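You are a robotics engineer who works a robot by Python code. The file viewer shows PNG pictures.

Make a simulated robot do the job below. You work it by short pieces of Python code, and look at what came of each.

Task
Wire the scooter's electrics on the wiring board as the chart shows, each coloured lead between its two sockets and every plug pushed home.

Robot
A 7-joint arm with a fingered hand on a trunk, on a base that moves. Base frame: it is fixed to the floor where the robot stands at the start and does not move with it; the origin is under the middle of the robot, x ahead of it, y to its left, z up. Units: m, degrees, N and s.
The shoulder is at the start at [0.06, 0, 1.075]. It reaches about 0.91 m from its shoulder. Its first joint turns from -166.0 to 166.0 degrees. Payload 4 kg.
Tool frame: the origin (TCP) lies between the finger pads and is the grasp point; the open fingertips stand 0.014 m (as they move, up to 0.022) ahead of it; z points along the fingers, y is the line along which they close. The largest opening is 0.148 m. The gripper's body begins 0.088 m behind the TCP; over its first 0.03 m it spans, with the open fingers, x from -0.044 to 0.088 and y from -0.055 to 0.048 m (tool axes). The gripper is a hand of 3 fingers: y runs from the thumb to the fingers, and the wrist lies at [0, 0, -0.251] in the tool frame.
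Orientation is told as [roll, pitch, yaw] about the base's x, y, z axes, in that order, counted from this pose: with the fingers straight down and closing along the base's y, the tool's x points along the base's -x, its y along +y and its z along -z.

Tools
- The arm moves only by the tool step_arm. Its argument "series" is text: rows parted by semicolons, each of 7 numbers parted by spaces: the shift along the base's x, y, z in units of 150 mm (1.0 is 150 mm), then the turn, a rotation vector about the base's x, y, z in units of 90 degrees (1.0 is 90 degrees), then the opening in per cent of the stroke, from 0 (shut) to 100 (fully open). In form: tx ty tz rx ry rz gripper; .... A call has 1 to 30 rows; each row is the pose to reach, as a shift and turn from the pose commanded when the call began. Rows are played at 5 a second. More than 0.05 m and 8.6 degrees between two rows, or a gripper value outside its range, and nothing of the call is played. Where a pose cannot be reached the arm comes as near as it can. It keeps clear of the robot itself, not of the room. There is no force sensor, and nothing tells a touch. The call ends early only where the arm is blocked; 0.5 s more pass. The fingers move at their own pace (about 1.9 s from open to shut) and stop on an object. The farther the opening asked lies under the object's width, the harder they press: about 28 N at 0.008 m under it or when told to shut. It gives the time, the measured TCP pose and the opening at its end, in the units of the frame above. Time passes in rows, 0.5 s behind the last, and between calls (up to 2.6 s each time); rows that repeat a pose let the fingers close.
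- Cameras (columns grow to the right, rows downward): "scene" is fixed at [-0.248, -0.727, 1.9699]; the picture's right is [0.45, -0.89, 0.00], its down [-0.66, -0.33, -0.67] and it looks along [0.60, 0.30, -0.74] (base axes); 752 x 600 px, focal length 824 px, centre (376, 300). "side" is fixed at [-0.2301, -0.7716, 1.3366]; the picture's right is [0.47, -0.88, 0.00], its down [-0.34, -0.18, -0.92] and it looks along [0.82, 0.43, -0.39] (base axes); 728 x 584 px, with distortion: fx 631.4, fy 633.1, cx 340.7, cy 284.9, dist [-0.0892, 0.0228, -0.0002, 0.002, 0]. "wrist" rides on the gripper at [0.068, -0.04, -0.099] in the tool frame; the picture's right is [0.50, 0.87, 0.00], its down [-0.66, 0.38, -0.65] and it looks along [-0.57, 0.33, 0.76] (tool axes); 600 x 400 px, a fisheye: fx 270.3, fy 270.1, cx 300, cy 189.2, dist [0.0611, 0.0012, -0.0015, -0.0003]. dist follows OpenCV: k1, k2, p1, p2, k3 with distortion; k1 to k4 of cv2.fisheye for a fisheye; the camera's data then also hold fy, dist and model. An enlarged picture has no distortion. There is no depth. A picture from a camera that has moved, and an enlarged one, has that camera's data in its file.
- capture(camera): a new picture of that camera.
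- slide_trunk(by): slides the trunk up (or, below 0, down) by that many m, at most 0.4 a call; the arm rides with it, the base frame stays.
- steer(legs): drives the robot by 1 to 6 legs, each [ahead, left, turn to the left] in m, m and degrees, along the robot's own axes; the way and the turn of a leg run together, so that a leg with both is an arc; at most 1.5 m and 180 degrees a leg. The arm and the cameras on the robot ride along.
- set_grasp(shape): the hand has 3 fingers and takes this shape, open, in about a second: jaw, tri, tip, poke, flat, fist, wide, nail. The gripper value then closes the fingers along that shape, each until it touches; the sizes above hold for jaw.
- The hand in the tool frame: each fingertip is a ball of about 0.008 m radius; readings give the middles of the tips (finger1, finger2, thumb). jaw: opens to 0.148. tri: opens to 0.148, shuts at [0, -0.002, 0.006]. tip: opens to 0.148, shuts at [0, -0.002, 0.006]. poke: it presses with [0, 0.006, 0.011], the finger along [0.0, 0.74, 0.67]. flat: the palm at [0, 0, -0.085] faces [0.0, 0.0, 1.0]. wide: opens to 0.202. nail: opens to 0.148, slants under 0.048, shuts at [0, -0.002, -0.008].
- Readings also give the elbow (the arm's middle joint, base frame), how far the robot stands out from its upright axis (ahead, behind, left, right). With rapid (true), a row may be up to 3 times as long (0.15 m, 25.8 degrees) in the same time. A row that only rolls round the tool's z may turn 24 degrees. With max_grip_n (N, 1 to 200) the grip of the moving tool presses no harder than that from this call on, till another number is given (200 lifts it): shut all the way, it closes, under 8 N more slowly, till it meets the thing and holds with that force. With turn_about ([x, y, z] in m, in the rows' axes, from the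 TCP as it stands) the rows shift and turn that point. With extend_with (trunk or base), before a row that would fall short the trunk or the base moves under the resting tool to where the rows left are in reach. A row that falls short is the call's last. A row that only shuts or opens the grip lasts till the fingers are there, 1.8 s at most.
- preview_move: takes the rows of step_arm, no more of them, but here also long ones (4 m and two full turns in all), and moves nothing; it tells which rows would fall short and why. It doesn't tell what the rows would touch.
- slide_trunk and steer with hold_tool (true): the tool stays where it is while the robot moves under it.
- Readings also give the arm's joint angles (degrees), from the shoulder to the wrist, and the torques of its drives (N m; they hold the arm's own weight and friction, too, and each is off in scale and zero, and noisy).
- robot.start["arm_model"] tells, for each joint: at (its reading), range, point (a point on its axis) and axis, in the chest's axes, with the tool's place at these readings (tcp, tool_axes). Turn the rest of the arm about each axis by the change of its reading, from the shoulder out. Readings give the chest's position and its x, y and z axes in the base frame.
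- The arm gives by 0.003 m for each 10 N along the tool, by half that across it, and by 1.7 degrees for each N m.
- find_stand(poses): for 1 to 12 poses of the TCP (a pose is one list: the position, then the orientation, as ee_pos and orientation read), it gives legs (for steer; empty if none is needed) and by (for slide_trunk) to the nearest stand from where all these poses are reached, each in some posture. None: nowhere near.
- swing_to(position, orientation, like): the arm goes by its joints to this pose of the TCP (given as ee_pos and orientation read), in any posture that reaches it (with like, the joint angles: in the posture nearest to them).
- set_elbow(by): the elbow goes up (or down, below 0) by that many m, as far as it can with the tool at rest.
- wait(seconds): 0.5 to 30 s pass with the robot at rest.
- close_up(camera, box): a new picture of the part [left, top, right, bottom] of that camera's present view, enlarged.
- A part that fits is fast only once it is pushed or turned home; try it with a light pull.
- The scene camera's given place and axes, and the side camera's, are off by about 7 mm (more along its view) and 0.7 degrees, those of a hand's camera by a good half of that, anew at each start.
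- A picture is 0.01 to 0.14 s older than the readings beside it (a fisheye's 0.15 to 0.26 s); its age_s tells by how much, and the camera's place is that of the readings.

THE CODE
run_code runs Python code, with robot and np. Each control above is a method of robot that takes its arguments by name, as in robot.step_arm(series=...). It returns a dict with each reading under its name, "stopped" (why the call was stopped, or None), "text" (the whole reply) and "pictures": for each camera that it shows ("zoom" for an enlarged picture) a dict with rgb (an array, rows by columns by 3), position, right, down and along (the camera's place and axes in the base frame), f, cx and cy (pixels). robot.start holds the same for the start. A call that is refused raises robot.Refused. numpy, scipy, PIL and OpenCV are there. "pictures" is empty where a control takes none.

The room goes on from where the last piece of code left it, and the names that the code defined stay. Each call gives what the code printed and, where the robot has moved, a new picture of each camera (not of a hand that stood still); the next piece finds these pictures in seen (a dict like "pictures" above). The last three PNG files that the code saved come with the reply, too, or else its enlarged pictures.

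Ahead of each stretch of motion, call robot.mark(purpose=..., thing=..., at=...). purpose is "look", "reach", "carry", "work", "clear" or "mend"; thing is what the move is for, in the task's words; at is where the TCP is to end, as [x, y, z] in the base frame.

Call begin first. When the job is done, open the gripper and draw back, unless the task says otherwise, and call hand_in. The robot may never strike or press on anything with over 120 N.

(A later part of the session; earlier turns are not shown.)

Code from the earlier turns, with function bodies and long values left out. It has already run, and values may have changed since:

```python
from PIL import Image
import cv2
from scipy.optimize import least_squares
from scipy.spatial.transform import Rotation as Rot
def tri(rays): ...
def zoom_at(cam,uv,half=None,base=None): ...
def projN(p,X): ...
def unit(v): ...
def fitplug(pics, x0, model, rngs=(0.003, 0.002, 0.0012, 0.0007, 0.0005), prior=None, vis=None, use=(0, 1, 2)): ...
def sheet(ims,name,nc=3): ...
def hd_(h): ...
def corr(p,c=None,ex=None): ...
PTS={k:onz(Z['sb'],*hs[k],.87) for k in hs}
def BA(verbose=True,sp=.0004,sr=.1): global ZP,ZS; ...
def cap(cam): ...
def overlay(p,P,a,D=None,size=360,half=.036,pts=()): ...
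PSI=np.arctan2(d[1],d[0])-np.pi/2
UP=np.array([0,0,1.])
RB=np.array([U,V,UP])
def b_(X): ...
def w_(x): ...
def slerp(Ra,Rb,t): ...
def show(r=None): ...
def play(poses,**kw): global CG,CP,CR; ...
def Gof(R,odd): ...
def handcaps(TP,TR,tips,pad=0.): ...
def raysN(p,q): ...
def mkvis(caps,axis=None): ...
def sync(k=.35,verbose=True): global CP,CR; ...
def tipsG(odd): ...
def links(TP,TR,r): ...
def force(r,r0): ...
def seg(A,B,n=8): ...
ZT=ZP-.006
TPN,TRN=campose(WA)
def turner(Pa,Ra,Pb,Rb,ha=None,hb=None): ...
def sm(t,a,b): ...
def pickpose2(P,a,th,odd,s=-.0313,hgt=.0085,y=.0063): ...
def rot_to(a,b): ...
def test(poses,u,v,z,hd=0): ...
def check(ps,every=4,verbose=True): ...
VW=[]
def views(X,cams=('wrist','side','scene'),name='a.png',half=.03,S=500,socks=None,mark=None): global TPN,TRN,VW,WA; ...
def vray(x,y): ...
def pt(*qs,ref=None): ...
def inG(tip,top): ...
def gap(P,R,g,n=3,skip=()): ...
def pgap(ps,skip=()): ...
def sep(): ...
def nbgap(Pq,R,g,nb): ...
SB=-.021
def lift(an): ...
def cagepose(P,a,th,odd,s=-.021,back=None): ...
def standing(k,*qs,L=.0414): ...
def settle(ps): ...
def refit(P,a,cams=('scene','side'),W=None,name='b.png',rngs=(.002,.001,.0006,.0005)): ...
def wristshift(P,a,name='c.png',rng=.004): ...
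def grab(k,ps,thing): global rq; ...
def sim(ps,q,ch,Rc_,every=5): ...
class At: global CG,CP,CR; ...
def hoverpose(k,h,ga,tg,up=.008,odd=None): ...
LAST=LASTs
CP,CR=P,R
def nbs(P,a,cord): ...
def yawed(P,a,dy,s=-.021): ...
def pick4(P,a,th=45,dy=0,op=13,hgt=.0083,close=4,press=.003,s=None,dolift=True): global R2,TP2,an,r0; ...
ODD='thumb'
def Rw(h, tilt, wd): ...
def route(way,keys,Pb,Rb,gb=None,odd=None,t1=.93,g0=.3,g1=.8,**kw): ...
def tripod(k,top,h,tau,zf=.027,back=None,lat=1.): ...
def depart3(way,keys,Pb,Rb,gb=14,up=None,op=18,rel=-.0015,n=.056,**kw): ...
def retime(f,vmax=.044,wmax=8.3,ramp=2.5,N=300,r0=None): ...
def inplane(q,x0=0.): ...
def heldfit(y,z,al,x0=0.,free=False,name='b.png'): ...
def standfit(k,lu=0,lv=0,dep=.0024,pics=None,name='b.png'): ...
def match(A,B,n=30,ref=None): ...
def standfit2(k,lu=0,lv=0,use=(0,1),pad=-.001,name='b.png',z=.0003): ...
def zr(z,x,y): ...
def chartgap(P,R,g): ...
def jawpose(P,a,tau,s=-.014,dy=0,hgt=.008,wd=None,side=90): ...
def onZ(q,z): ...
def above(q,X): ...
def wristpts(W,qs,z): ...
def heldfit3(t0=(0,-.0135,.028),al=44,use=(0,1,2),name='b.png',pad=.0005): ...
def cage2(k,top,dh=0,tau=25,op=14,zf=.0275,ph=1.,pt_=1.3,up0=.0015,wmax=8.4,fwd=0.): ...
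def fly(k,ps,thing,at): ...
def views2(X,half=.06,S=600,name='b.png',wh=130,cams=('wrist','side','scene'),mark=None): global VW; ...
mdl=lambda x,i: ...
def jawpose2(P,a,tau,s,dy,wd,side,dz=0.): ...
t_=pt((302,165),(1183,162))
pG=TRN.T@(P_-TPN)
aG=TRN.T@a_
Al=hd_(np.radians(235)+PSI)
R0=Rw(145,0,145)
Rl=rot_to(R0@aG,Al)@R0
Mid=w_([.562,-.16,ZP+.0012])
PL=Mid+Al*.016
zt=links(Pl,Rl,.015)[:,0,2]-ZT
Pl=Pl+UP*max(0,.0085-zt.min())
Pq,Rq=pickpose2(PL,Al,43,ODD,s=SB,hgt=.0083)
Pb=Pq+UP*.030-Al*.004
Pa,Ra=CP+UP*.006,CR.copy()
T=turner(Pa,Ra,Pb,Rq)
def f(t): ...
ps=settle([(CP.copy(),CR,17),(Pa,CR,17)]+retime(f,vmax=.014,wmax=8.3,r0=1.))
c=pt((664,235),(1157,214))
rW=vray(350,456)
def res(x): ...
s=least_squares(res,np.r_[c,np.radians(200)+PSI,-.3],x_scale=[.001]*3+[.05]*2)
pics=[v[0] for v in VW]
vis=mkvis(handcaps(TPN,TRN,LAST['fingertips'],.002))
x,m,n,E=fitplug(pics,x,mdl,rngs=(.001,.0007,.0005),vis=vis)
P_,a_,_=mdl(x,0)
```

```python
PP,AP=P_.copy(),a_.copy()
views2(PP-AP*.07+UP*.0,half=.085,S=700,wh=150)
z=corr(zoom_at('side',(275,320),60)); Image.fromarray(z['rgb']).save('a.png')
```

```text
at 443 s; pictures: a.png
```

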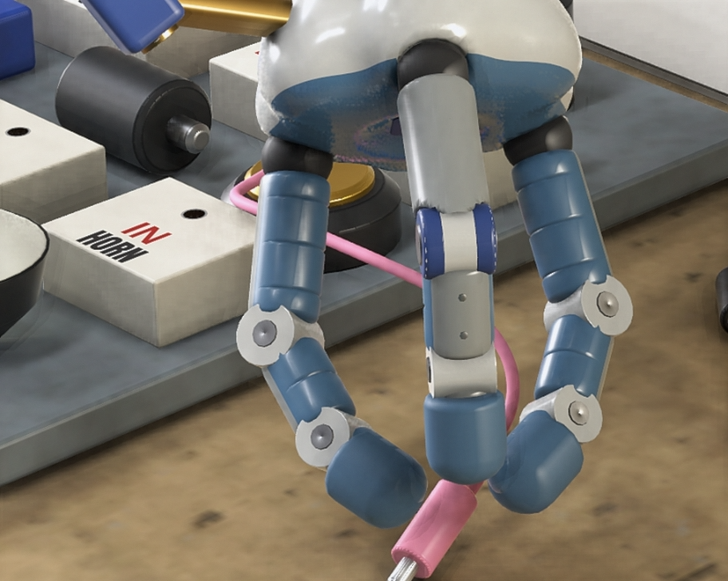

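```python
Wc=cap('wrist')
def polyrays(p,qs,n=25):
    qs=np.array(qs,float); Q=np.vstack([np.linspace(qs[i],qs[i+1],n) for i in range(len(qs)-1)]); return p['position'],raysN(p,Q)
def cord3(pa,qa,pb,qb):
    oa=pa['position']; da=raysN(pa,np.array(qa,float)); ob,db=polyrays(pb,qb); out=[]
    for d in da:
        R_=[tri([(oa,d),(ob,e)]) for e in db]; j=int(np.argmin([max(e) for X,e in R_])); out.append(R_[j][0]); print(np.round(b_(R_[j][0]),3),round(max(R_[j][1])*1000,1))
    return np.array(out)
Cc=cord3(Wc,[(353,245),(352,272),(363,298),(390,319),(490,355),(560,374)],z,[(490,470),(508,425),(513,385),(502,345),(470,310),(420,280),(330,240),(240,200)])
Cs=np.vstack([seg(PP-AP*.0347,Cc[0])]+[seg(Cc[i],Cc[i+1]) for i in range(len(Cc)-1)])
for th in (42,38,34):
  for dy in (0,8):
    P2,A2=yawed(PP,AP,dy); Pq,Rq,al=cagepose(P2,A2,th,ODD,s=-.02,back=.0035)
    print(th,dy,round(al),nbgap(Pq,Rq,14,[(Cs,.0018)]+nbs(PP,AP,(.6,-.13))[:2]),np.round((links(Pq,Rq,.018)[:,0,2]-ZT)*1000,1),gap(Pq,Rq,14,n=2)); test({'pick':(Pq,Rq)},.1255,-.159,.914)
```

```text
[ 0.562 -0.099  0.914] 0.1
[ 0.613 -0.123  0.851] 0.1
[ 0.59  -0.102  0.893] 0.0
[ 0.597 -0.095  0.888] 0.0
[ 0.672 -0.056  0.793] 0.0
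[ 0.582 -0.061  0.899] 0.0
42 0 29 ([-6.0, 3.2, 5.9], -0.1) [ 8.   8.  26.1] [('board', 46), ('bHORN', 60)]
  pick       [ -9  43  -3  73  -4 105  -8] 0.0 shelf 0.044
42 8 29 ([-1.9, 3.1, 5.3], -0.1) [ 8.   8.  26.1] [('board', 42), ('bHORN', 56)]
  pick       [-13  42  -6  75  -7 104 -14] 0.0 shelf 0.05
38 0 33 ([-7.6, 2.7, 5.8], 0.0) [ 8.1  8.1 24.8] [('board', 47), ('bHORN', 61)]
  pick       [ -9  40  -3  77  -4 101  -8] 0.0 shelf 0.038
38 8 33 ([-1.0, 2.8, 5.2], 0.0) [ 8.1  8.1 24.8] [('board', 43), ('bHORN', 57)]
  pick       [-12  39  -4  78  -7  99 -14] 0.0 shelf 0.044
34 0 37 ([-7.0, 1.7, 5.7], 0.2) [ 8.3  8.3 23.4] [('board', 48), ('bHORN', 61)]
  pick       [-8 37 -2 81 -4 96 -8] 0.0 shelf 0.033
34 8 37 ([0.7, 1.9, 5.1], 0.2) [ 8.3  8.3 23.4] [('board', 45), ('bHORN', 58)]
  pick       [-11  36  -3  82  -6  95 -13] 0.0 shelf 0.039
at 443 s; pictures: none, as the robot has not moved
```

```python
qs=[(353,245),(352,272),(363,298),(390,319),(490,355),(560,374)]
for zs in ([.841,.845,.847,.849,.853,.856],[.843,.850,.855,.858,.862,.864]):
    Cc=np.array([wristpts(Wc,[q],z_)[0] for q,z_ in zip(qs,zs)]); print(np.round(Cc@RB.T,3).tolist()); print(np.round(projN(z,Cc)).tolist())
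    Cs=np.vstack([seg(PP-AP*.0347,Cc[0])]+[seg(Cc[i],Cc[i+1]) for i in range(len(Cc)-1)])
    for th in (40,36):
      for dy in (0,6):
        P2,A2=yawed(PP,AP,dy); Pq,Rq,al=cagepose(P2,A2,th,ODD,s=-.021,back=.0035)
        print(th,dy,round(al),nbgap(Pq,Rq,14,[(Cs,.0018)]+nbs(PP,AP,(.6,-.13))[:2]),np.round((links(Pq,Rq,.018)[:,0,2]-ZT)*1000,1))
```

```text
[[0.605, -0.128, 0.841], [0.617, -0.125, 0.845], [0.628, -0.117, 0.847], [0.631, -0.102, 0.849], [0.622, -0.065, 0.853], [0.615, -0.048, 0.856]]
[[501.0, 451.0], [528.0, 419.0], [535.0, 390.0], [506.0, 364.0], [394.0, 319.0], [334.0, 299.0]]
40 0 31 ([-5.3, 3.1, 5.6], 0.3) [ 8.4  8.4 25.7]
40 6 31 ([-2.1, 3.1, 5.1], 0.3) [ 8.4  8.4 25.7]
36 0 35 ([-2.5, 2.2, 5.5], 0.4) [ 8.5  8.5 24.4]
36 6 35 ([1.6, 2.3, 5.1], 0.4) [ 8.5  8.5 24.4]
[[0.603, -0.127, 0.843], [0.614, -0.123, 0.85], [0.621, -0.115, 0.855], [0.623, -0.101, 0.858], [0.615, -0.066, 0.862], [0.609, -0.05, 0.864]]
[[496.0, 445.0], [513.0, 405.0], [511.0, 370.0], [481.0, 342.0], [377.0, 301.0], [323.0, 284.0]]
40 0 31 ([-10.1, 3.1, 5.6], 0.3) [ 8.4  8.4 25.7]
40 6 31 ([-9.9, 3.1, 5.1], 0.3) [ 8.4  8.4 25.7]
36 0 35 ([-11.7, 2.2, 5.5], 0.4) [ 8.5  8.5 24.4]
36 6 35 ([-8.9, 2.3, 5.1], 0.4) [ 8.5  8.5 24.4]
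at 443 s; pictures: none, as the robot has not moved
```

```python
def cordwidth(uv,half=16):
    p=zoom_at('wrist',uv,half); im=p['rgb'].astype(float); m=((im[...,0]-im[...,1])>40)&((im[...,2]-im[...,1])>8)
    dt=cv2.distanceTransform(m.astype(np.uint8),cv2.DIST_L2,5); h,w=m.shape; sub=dt[h//2-h//5:h//2+h//5,w//2-h//5:w//2+h//5]; return 2*sub.max()/p['f']
qs=[(354,232),(352,250),(352,272),(363,298),(384,316),(500,358),(530,366),(555,373)]
ws=np.array([cordwidth(q) for q in qs]); d0=np.linalg.norm(PP-AP*.040-Wc['position']); print(d0,ws[0]*d0)
Cc=Wc['position']+raysN(Wc,np.array(qs,float))*(ws[0]*d0/ws)[:,None]; print(np.round(Cc@RB.T,3)); print(np.round(projN(z,Cc)).tolist())
```

```text
0.1432439536906264 0.008053670634932068
code366:6: RuntimeWarning: divide by zero encountered in divide
  Cc=Wc['position']+raysN(Wc,np.array(qs,float))*(ws[0]*d0/ws)[:,None]; print(np.round(Cc@RB.T,3)); print(np.round(projN(z,Cc)).tolist())
code366:6: RuntimeWarning: invalid value encountered in matmul
  Cc=Wc['position']+raysN(Wc,np.array(qs,float))*(ws[0]*d0/ws)[:,None]; print(np.round(Cc@RB.T,3)); print(np.round(projN(z,Cc)).tolist())
[[ 0.598 -0.129  0.839]
 [ 0.684 -0.179  0.717]
 [ 0.7   -0.17   0.731]
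 [ 0.692 -0.142  0.77 ]
 [ 0.691 -0.121  0.78 ]
 [ 0.636 -0.059  0.835]
 [ 0.624 -0.052  0.847]
 [   nan    nan    nan]]
code9:5: RuntimeWarning: invalid value encountered in matmul
  c=(np.atleast_2d(X)-p['position'])@axes(p).T; fy=p.get('fy',p['f']); m=p.get('model')
[[486.0, 465.0], [827.0, 791.0], [843.0, 717.0], [757.0, 579.0], [701.0, 524.0], [419.0, 354.0], [371.0, 322.0], [nan, nan]]
at 443 s; pictures: 1705_zoom.png, 1706_zoom.png, 1707_zoom.png
```

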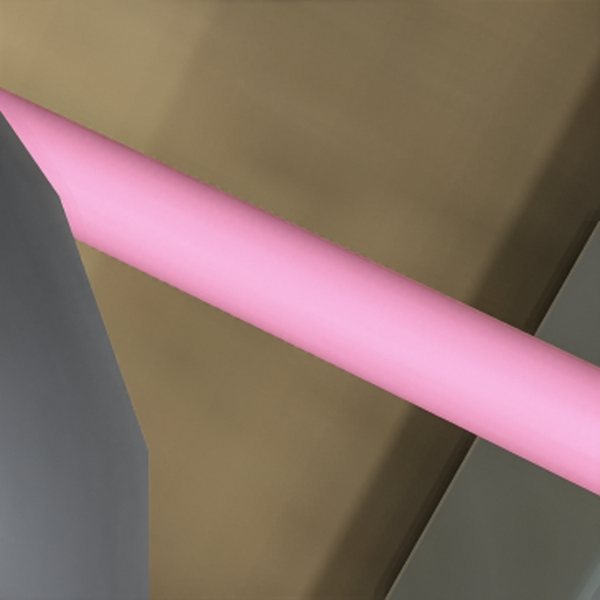

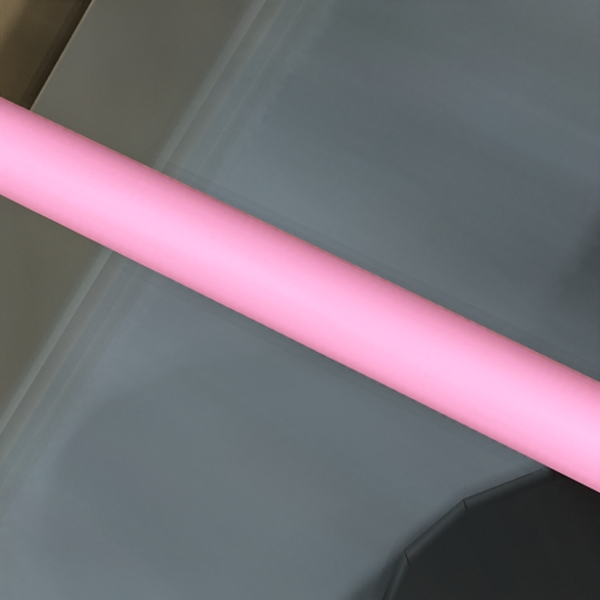

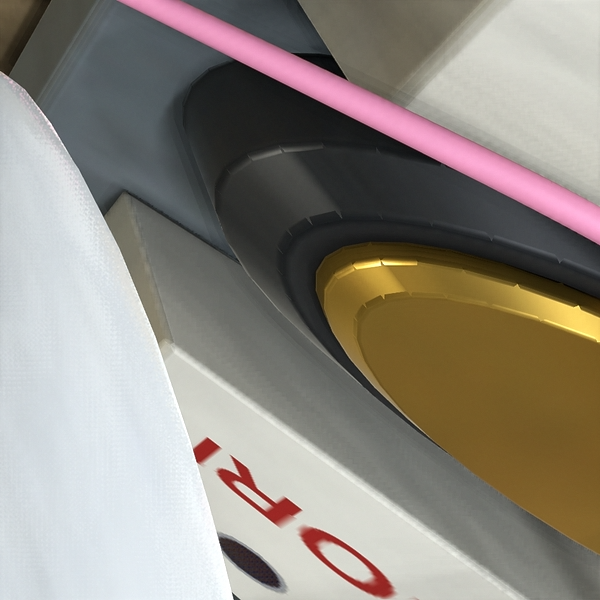

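```python
qs=[(353,245),(352,272),(363,298),(390,319),(490,355),(560,374)]
Cc=np.array([wristpts(Wc,[q],z_)[0] for q,z_ in zip(qs,[.843,.850,.856,.860,.866,.868])]); Cs=np.vstack([seg(PP-AP*.0347,Cc[0])]+[seg(Cc[i],Cc[i+1]) for i in range(len(Cc)-1)])
for th,dy in ((42,0),(42,8),(42,16),(38,16),(38,24)):
    P2,A2=yawed(PP,AP,dy); Pq,Rq,al=cagepose(P2,A2,th,ODD,s=-.021,back=.0035); print(th,dy,round(al),nbgap(Pq,Rq,15,[(Cs,.0018)]+nbs(PP,AP,(.6,-.13))[:2]))
P2,A2=yawed(PP,AP,12); Pq,Rq,al=cagepose(P2,A2,41,ODD,s=-.0215,back=.0035); Pq=Pq+UP*(.0085-(links(Pq,Rq,.019)[:2,0,2].min()-ZT))
P0,R0=CP.copy(),CR.copy(); r0=LAST
def f(t):
    s=sm(t,0,.7); P=P0+(Pq-P0)*s; P[2]=P0[2]+(Pq[2]-P0[2])*sm(t,.35,1.); return P,slerp(R0,Rq,s),15
ps=settle(retime(f,vmax=.009,wmax=8.3,ramp=1.3)); print(len(ps),[nbgap(*p,nbs(PP,AP,(.6,-.13))[:2])[0] for p in ps])
```

```text
42 0 29 ([-4.1, 3.9, 6.3], -0.0)
42 8 29 ([-8.8, 3.7, 5.7], -0.0)
42 16 29 ([-10.7, 3.1, 5.1], -0.0)
38 16 33 ([-8.6, 3.0, 5.0], 0.1)
38 24 33 ([-3.3, 2.5, 4.3], 0.1)
9 [[16.0, 21.8], [14.0, 20.1], [11.2, 15.2], [6.6, 9.7], [3.9, 5.4], [1.6, 3.4], [2.4, 4.4], [3.1, 5.1], [3.1, 5.1]]
at 443 s; pictures: none, as the robot has not moved
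```

```python
P2,A2=yawed(PP,AP,22); Pq,Rq,al=cagepose(P2,A2,39,ODD,s=-.0215,back=.0035); Pq=Pq+UP*(.0087-(links(Pq,Rq,.0198)[:2,0,2].min()-ZT))
def f(t):
    s=sm(t,0,.7); P=P0+(Pq-P0)*s; P[2]=P0[2]+(Pq[2]-P0[2])*sm(t,.3,1.); return P,slerp(R0,Rq,s),16
ps=settle(retime(f,vmax=.009,wmax=8.3,ramp=1.3)); print(len(ps),[nbgap(*p,nbs(PP,AP,(.6,-.13))[:2]+[(Cs,.0018)])[0] for p in ps])
r=play(ps,max_grip_n=5); print(force(r,r0),tipsG(ODD))
views(PP-AP*.016,half=.04)
```

```text
8 [[15.7, 21.3, 18.6], [13.8, 18.4, 17.4], [8.2, 11.8, 12.6], [4.6, 5.6, 6.7], [1.5, 2.3, -1.2], [2.1, 3.7, -4.0], [2.8, 4.5, -5.6], [2.9, 4.6, -5.7]]
[-0.5 -0.5  2. ] [[16.5, 9.7, 4.6], [-17.3, 8.6, 4.1], [-0.4, -19.9, 5.9]]
at 445 s; pictures: scene, wrist, side, a.png
```

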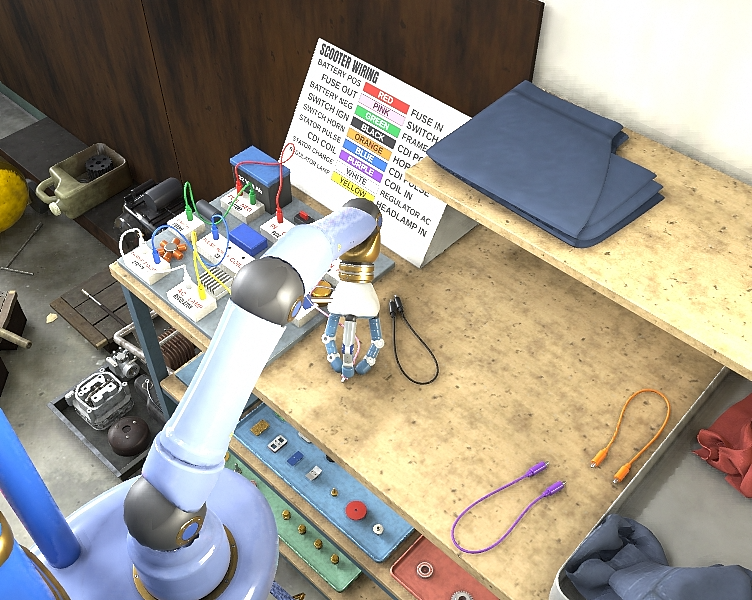

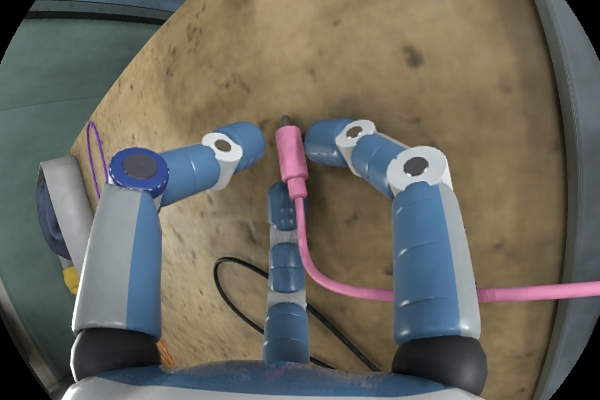

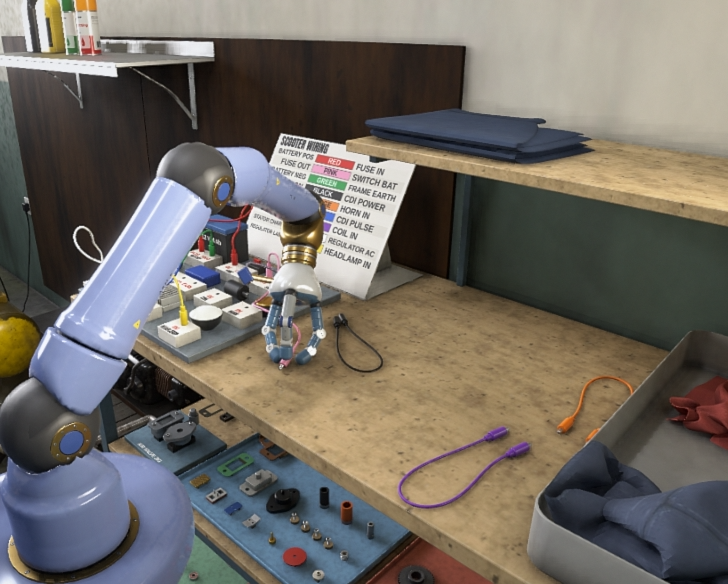

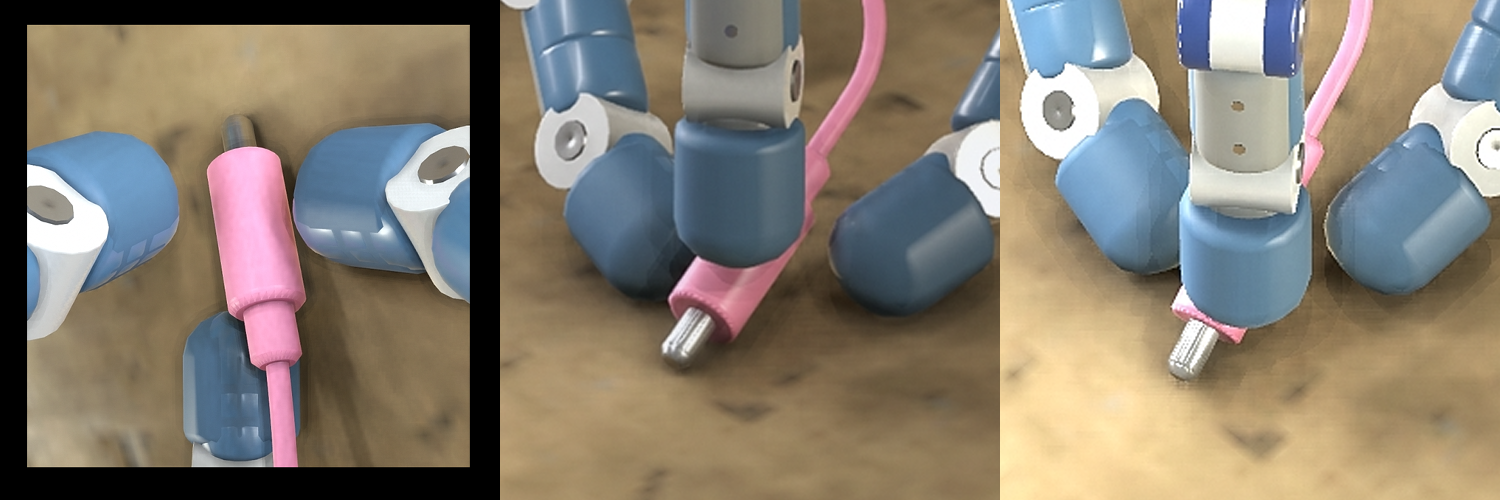

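```python
pics=[v[0] for v in VW]; vis=mkvis(handcaps(TPN,TRN,LAST['fingertips'],.002))
x,m,n,E=fitplug(pics,np.r_[PP,np.arctan2(AP[1],AP[0]),np.arcsin(AP[2])],mdl,rngs=(.002,.001,.0007,.0005),vis=vis); P_,a_,_=mdl(x,0)
print(b_(P_),np.degrees(x[3]-PSI),np.degrees(x[4]),m,n,b_(TPN-CP)*1000); inG(P_+a_*.009,P_-a_*.0347)
sheet([overlay(p,P_,a_,size=500,half=.035) for p in pics],'b.png',3)
PP=P_-(TPN-CP)*[1,1,0]; AP=a_
P2,A2=yawed(PP,AP,7); Pq,Rq,al=cagepose(P2,A2,38,ODD,s=-.0205,back=.0035); Pq[2]+=(links(CP,CR,.0198)[:2,0,2].min()-links(Pq,Rq,.0198)[:2,0,2].min())+.0005
print(al,np.round(b_(Pq-CP)*1000,1),nbgap(Pq,Rq,14,nbs(PP,AP,(.6,-.13))[:2]))
```

```text
[ 0.5643 -0.135   0.8251] 193.00936585458135 -23.151567322195007 0.1265260437814807 175 [-0.2123  0.6767 -0.24  ]
tip in hand [10.5 -8.3 28.8] alpha 25.7 beta 21.4 len 43.7
28.848432677805015 [ 0.4 -0.1  0.4] ([2.6, 4.7], 1.6)
at 445 s; pictures: b.png
```

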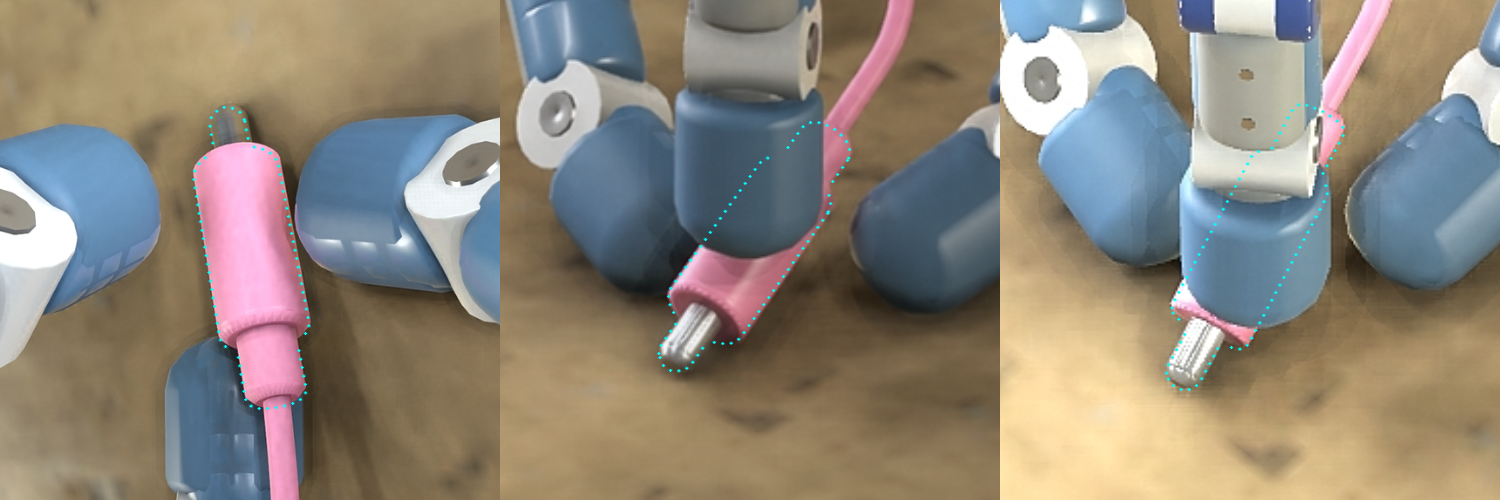

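```python
P0,R0=CP.copy(),CR.copy()
ps=[(P0+(Pq-P0)*t+UP*.0006*(t<1),slerp(R0,Rq,t),g) for t,g in ((.4,16),(.85,15),(1.,14))]+[(Pq,Rq,2)]
r=play(ps,max_grip_n=8); print(force(r,r0),tipsG(ODD),sep())
views(PP-AP*.016,half=.04)
pics=[v[0] for v in VW]; vis=mkvis(handcaps(TPN,TRN,LAST['fingertips'],.001))
x,m,n,E=fitplug(pics,np.r_[PP,np.arctan2(AP[1],AP[0]),np.arcsin(AP[2])],mdl,rngs=(.002,.001,.0007,.0005),vis=vis); P_,a_,_=mdl(x,0)
print(b_(P_),np.degrees(x[3]-PSI),np.degrees(x[4]),m,n); tg,al=inG(P_+a_*.009,P_-a_*.0347)
sheet([overlay(p,P_,a_,size=500,half=.035) for p in pics],'b.png',3)
def offs(P,a): print('tips along/off',[(round(float(-(TPN+TRN@np.array(t)-P)@a*1000),1),round(float(np.linalg.norm(np.cross(TPN+TRN@np.array(t)-P,a))*1000),1)) for t in LAST['fingertips']]); G=Gof(TRN,ODD); o=G.T@(P-TPN); d=G.T@a; print('axis at tip level',np.round((o+d*(.0055-o[2])/d[2])*1000,1))
offs(P_,a_)
```

```text
[-0.8 -0.9 -1.9] [[9.7, 4.1, 3.7], [-10.5, 3.3, 2.2], [-0.5, -6.1, 3.6]] 20.271408436514715
[ 0.5652 -0.1388  0.827 ] 200.5662298999384 -20.42061538936029 0.21167716439592857 52
tip in hand [ -1.1 -12.7  28.4] alpha 31.3 beta -0.6 len 43.7
tips along/off [(20.9, 10.6), (21.6, 9.7), (15.6, 7.3)]
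axis at tip level [-0.8  1.2  5.5]
at 448 s; pictures: scene, wrist, side, a.png, b.png
```

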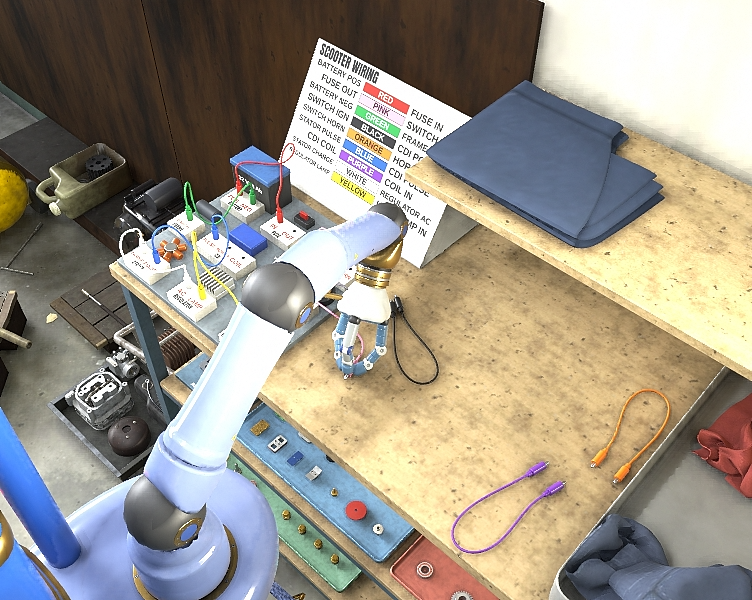

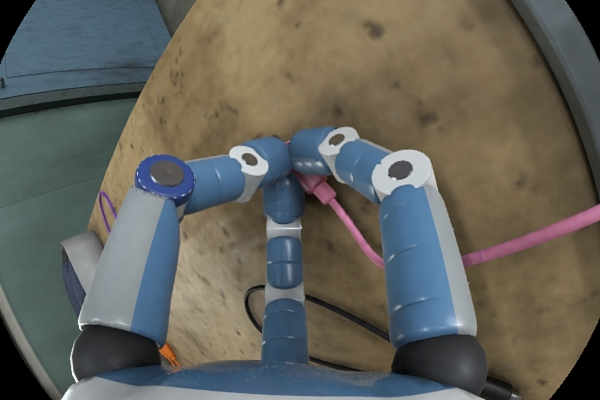

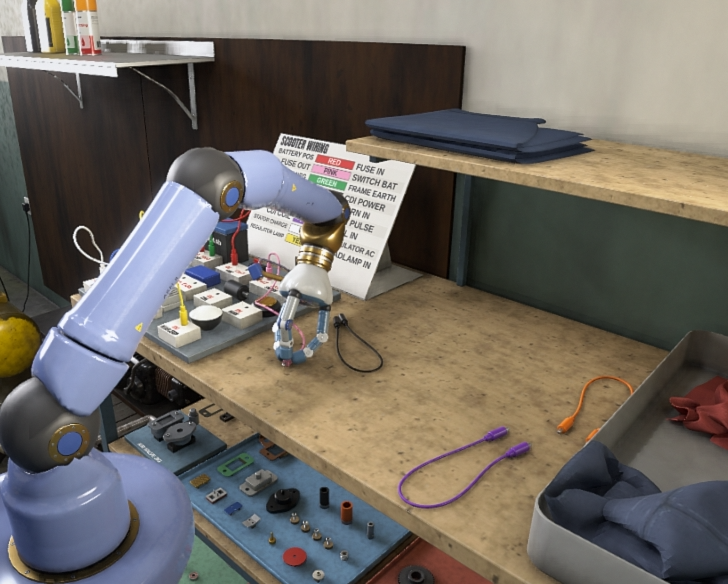

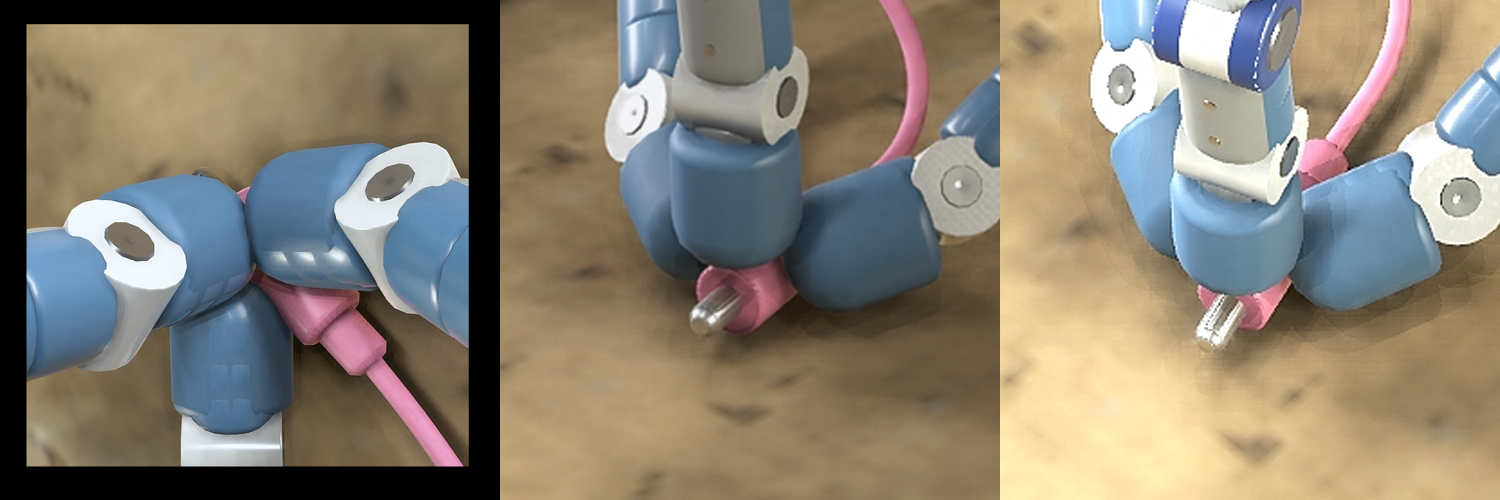

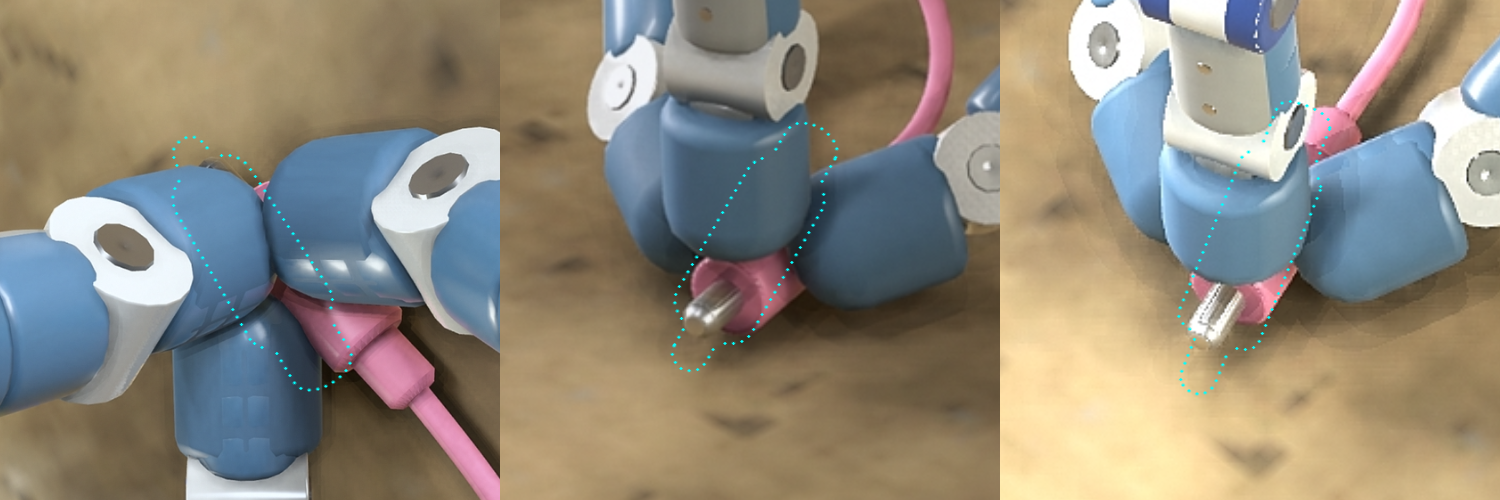

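```python
robot.mark(purpose='mend',thing='grip the pink plug anew',at=CP.tolist())
r=play([(CP.copy(),CR,15),(CP+UP*.0003,CR,15)]); print(tipsG(ODD))
views(PP-AP*.016,half=.04)
```

```text
[[15.9, 9.2, 6.0], [-16.7, 9.0, 6.6], [0.3, -18.7, 6.6]]
at 449 s; pictures: scene, wrist, side, a.png
```

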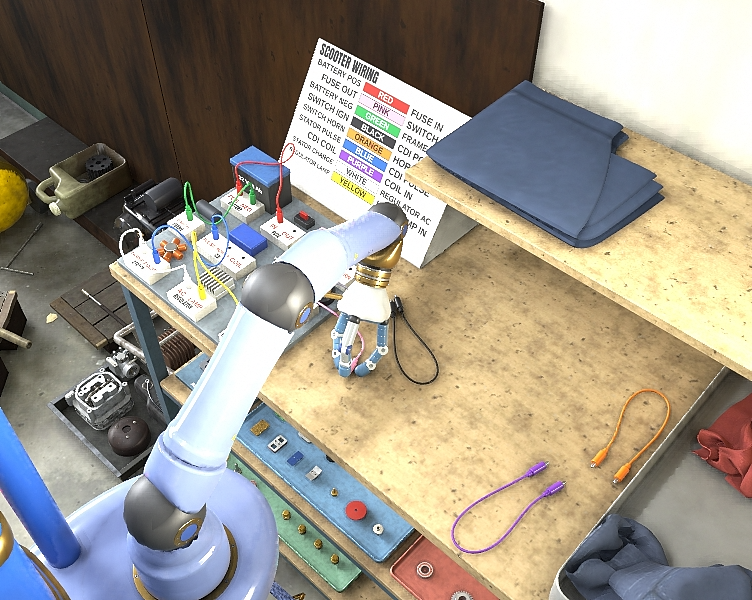

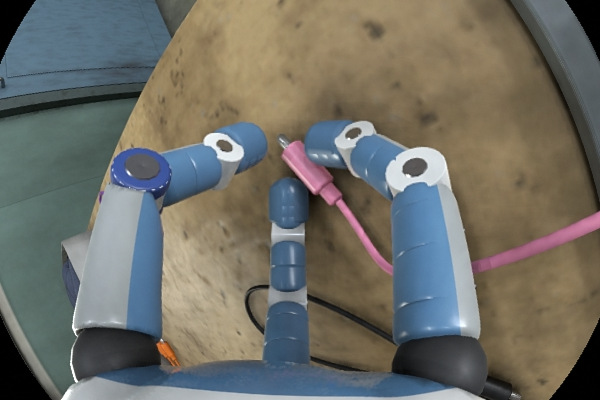

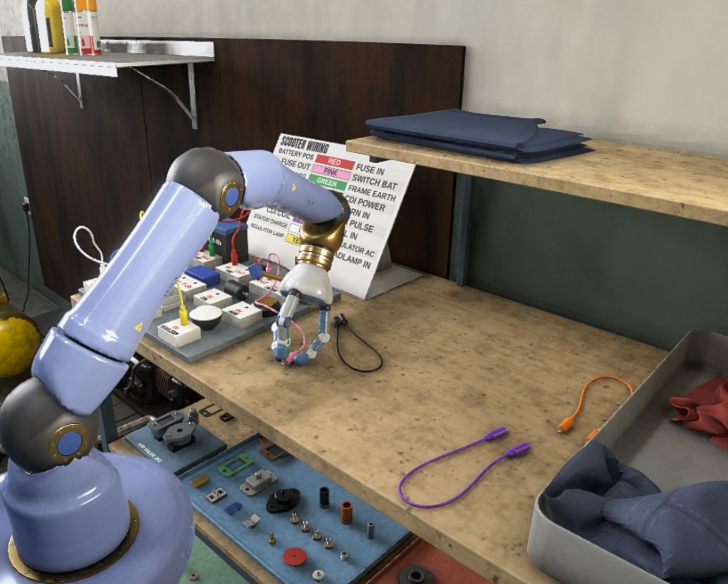

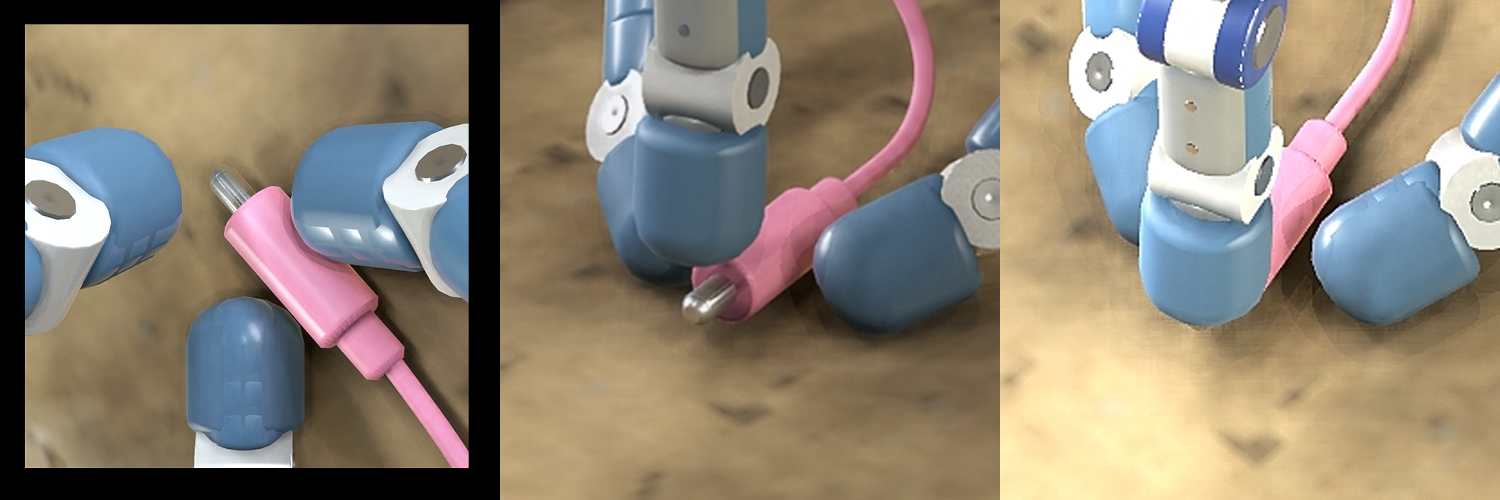

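```python
pics=[v[0] for v in VW]; vis=mkvis(handcaps(TPN,TRN,LAST['fingertips'],.002))
x,m,n,E=fitplug(pics,np.r_[w_([.569,-.137,ZP]),np.radians(192)+PSI,0],mdl,rngs=(.003,.002,.001,.0007,.0005),vis=vis); P_,a_,_=mdl(x,0)
print(b_(P_),np.degrees(x[3]-PSI),np.degrees(x[4]),m,n,b_(TPN-CP)*1000); inG(P_+a_*.009,P_-a_*.0347); offs(P_,a_)
sheet([overlay(p,P_,a_,size=500,half=.035) for p in pics],'c.png',3)
Pm=P_-(TPN-CP); Pm[2]=ZP; am=unit(a_*[1,1,0])
TP2,R2=pickpose2(*yawed(Pm,am,2),43,ODD,s=SB,hgt=.0083); print(np.round(b_(TP2-CP)*1000,1),np.degrees(Rot.from_matrix(R2@CR.T).magnitude()))
```

```text
[ 0.5656 -0.1377  0.8272] 194.97459266832638 5.602758802275241 0.14663929071886334 84 [-0.0217  0.2607 -0.8039]
tip in hand [  0.5 -14.9  25.3] alpha 57.4 beta 5.0 len 43.7
tips along/off [(20.3, 18.3), (22.6, 14.8), (-2.1, 17.8)]
axis at tip level [-2.7 16.   5.5]
[ 2.2 -1.4 -3.7] 5.848418805657288
at 449 s; pictures: c.png
```

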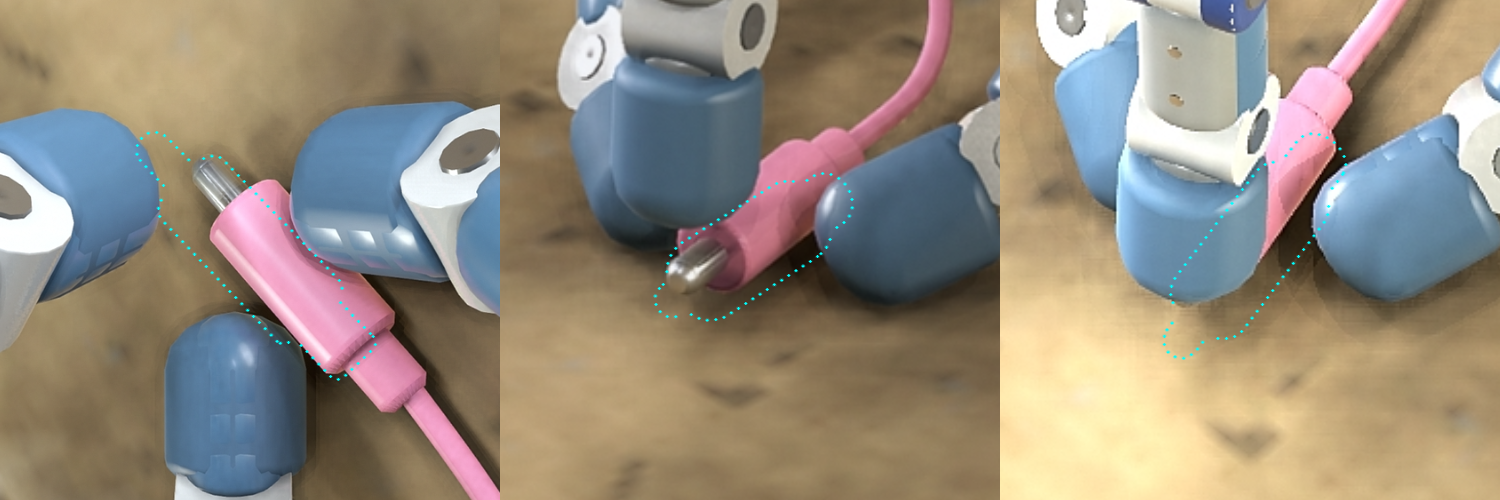

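```python
c=pt((222,183),(699,308)); t_=pt((389,367),(846,190),(1331,129)); a_=unit(c-t_); P_=c-a_*.0064; print(np.linalg.norm(c-t_),np.degrees(np.arcsin(a_[2])))
x,m,n,E=fitplug(pics,np.r_[P_,np.arctan2(a_[1],a_[0]),np.arcsin(a_[2])],mdl,rngs=(.001,.0007,.0005),vis=vis); P_,a_,_=mdl(x,0)
print(b_(P_),np.degrees(x[3]-PSI),np.degrees(x[4]),m,n); offs(P_,a_)
sheet([overlay(p,P_,a_,size=500,half=.035) for p in pics],'c.png',3)
Pm=P_-(TPN-CP); Pm[2]=ZP; am=unit(a_*[1,1,0])
TP2,R2=pickpose2(*yawed(Pm,am,2),43,ODD,s=SB,hgt=.0083); print(np.round(b_(TP2-CP)*1000,1),np.degrees(Rot.from_matrix(R2@CR.T).magnitude()), (links(CP,CR,.019)[:,0,2]-ZT)*1000)
```

```text
point [ 566.3 -134.2  826.7] miss [0.1 0.1]
point [ 607.  -122.9  827.4] miss [1.5 1.1 0.8]
0.04226479249918418 -0.921493308001149
[ 0.5727 -0.1323  0.8263] 196.20841535741434 -0.26925993602313236 0.07595315503631142 130
tips along/off [(12.6, 14.5), (14.2, 18.3), (-8.5, 19.0)]
axis at tip level [ 1.3 13.   5.5]
[ 9.1  4.5 -3.7] 5.314260443219893 [ 9.7463  9.7463 27.2926]
at 449 s; pictures: c.png
```

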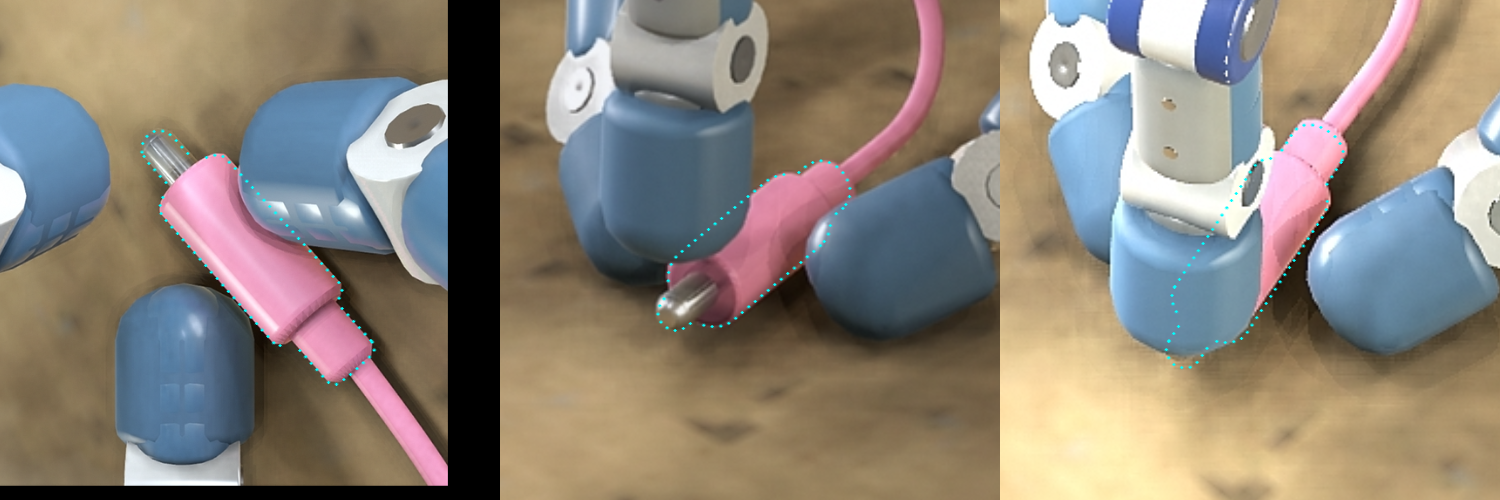

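```python
P0,R0=CP.copy(),CR.copy(); r0=LAST; an=am
mid=TP2+UP*.0037
ps=[(P0+(mid-P0)*.5,slerp(R0,R2,.5),15),(mid,R2,14),(TP2+UP*.001,R2,13),(TP2,R2,4),(TP2,R2,4),(TP2-UP*.003,R2,4)]
r=play(ps,max_grip_n=5); print('tcp-cmd',np.round(b_(np.array(r['ee_pos'])-CP)*1000,1),'F',force(r,r0),'tips',tipsG(ODD),'sep',round(sep(),1))
views(Pm-am*.018,name='b.png')
if sep()>22.6:
    lift(am); views(CP+Gof(CR,ODD)@np.array([0,-.004,.016]),half=.032)
```

```text
tcp-cmd [ 0.4 -0.4  1.9] F [ 0.4 -0.   1.3] tips [[12.3, 4.1, 3.7], [-12.6, 4.0, 4.1], [0.2, -11.4, 3.8]] sep 24.9
lifted: tips [[11.9, 5.2, 4.5], [-12.6, 4.0, 4.1], [-0.8, -9.8, 3.6]] open 0.0138 sep 24.5
at 452 s; pictures: scene, wrist, side, b.png, a.png
```

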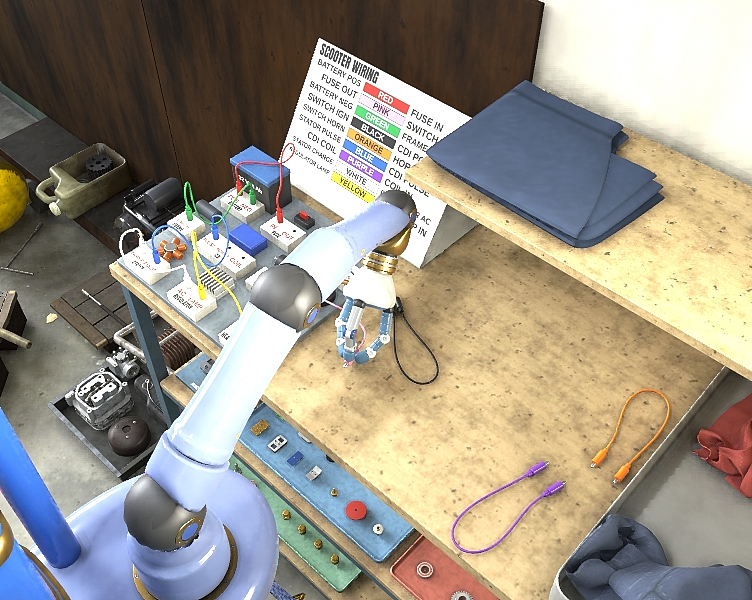

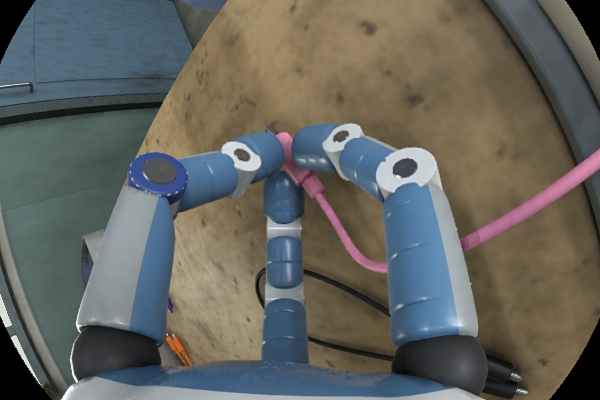

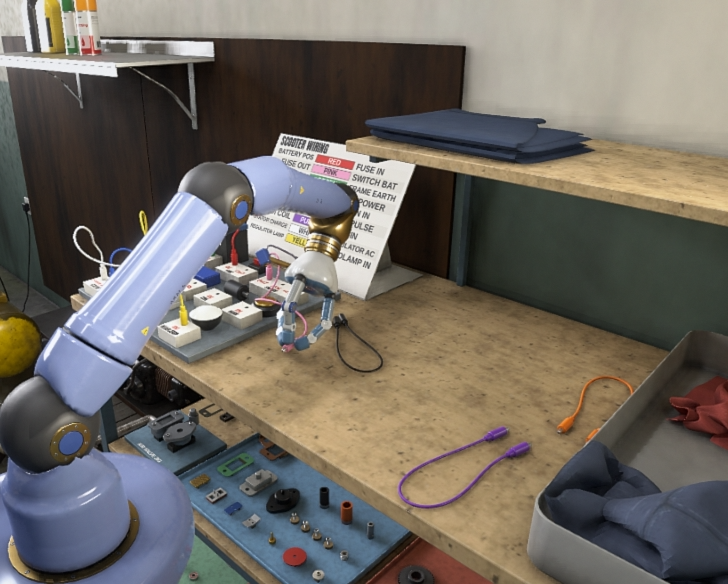

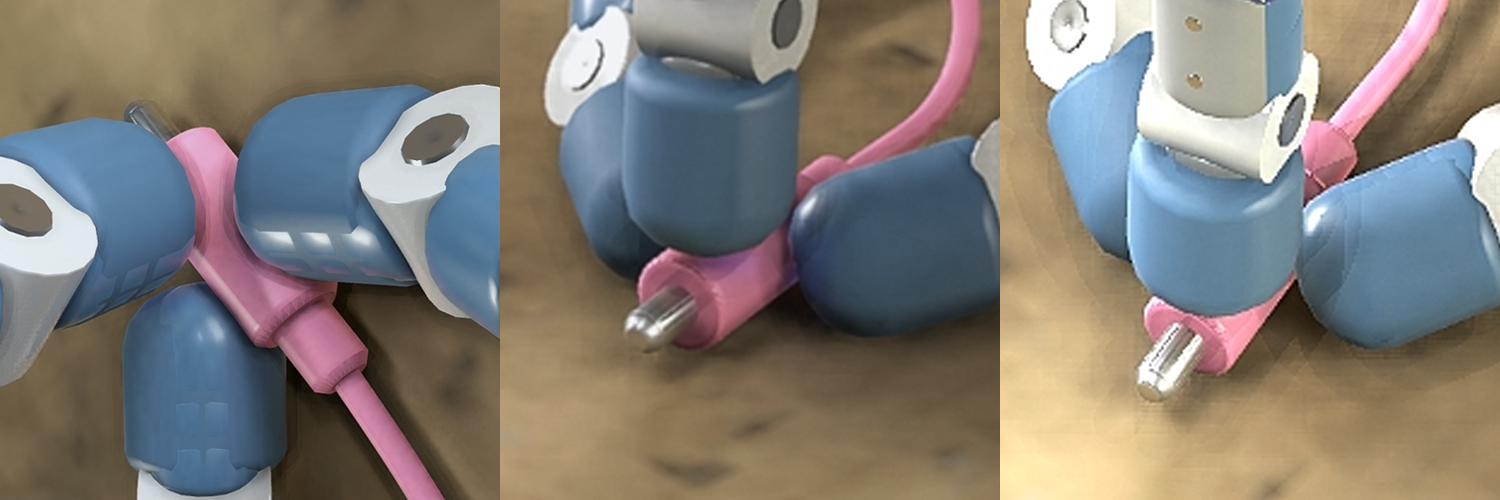

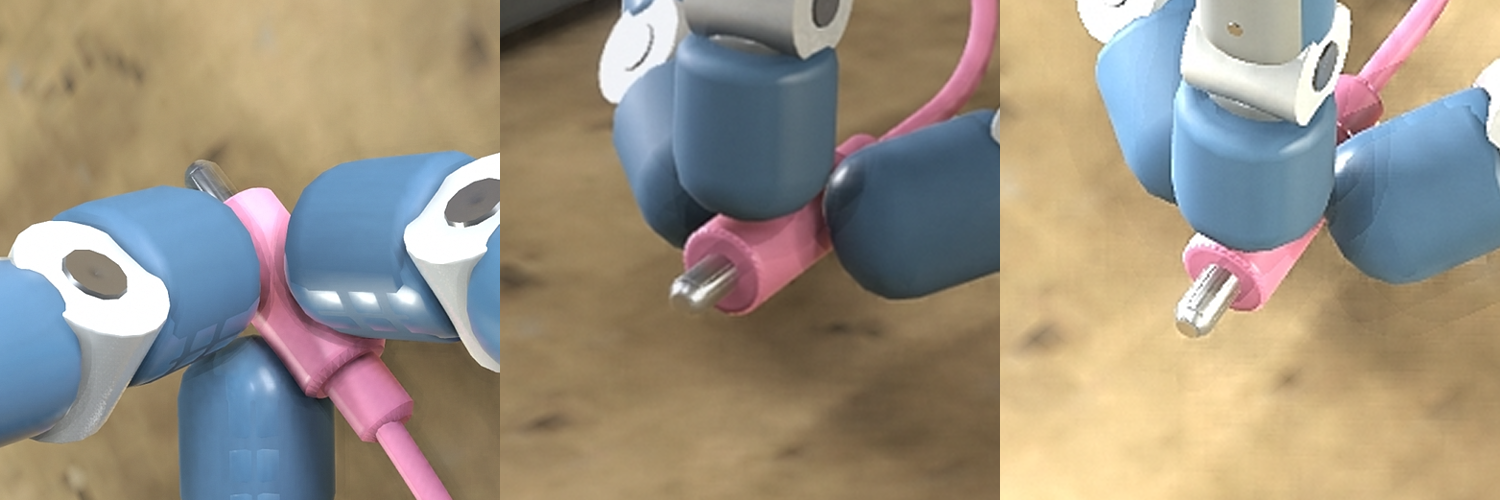

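```python
k='FOUT'; H=PTS[k]
c=pt((203,178),(688,293),(1192,318)); t_=pt((395,420),(868,140),(1367,92)); tip=c+unit(c-t_)*.0026; tg,al=inG(tip,t_)
Pb,Rb=hoverpose(k,200,al,tg)
ps=route([(.60,-.10,.885),(.635,-.01,.945),(.675,.09,.975),(.715,.155,.95),tuple(b_(Pb)+[-.004,-.002,.02])],[(.15,198,29,34),(.42,199,8,100),(.7,200,27,188)],Pb,Rb,t1=.93)
ps=settle(ps); check(ps,4); pgap(ps)
robot.mark(purpose='carry',thing='pink lead plug to FUSE OUT',at=Pb.tolist())
```

```text
point [ 569.6 -132.3  850.1] miss [0.4 0.1 0.3]
point [ 610.2 -122.5  851.9] miss [0.9 1.1 1.3]
tip in hand [  3.1 -13.9  26.1] alpha 44.4 beta 4.4 len 44.4
   3 [-10  32  11  72 -13 100   3] [ 0.613 -0.065  0.912] 0.06
   7 [-17  20  14  77 -15  75  14] [0.656 0.046 0.968] 0.146
   11 [-26  19  11  93 -29  32  36] [0.715 0.155 0.95 ] 0.213
   15 [-31  23   4  98 -38  19  47] [0.731 0.164 0.894] 0.225
rows 16 ik err 0.0001 shelf gap 0.02 joint margin 4 lowest [26, 37, 55, 74, 91, 108, 122, 131, 136, 135, 127, 109, 79, 59, 53, 53]
least gap ('plugFIN', 14) at row 14 of 16 [53, 51, 50, 51, 60, 71, 86, 95, 90, 80, 73, 61, 33, 19, 14, 14]
at 452 s; pictures: none, as the robot has not moved
```

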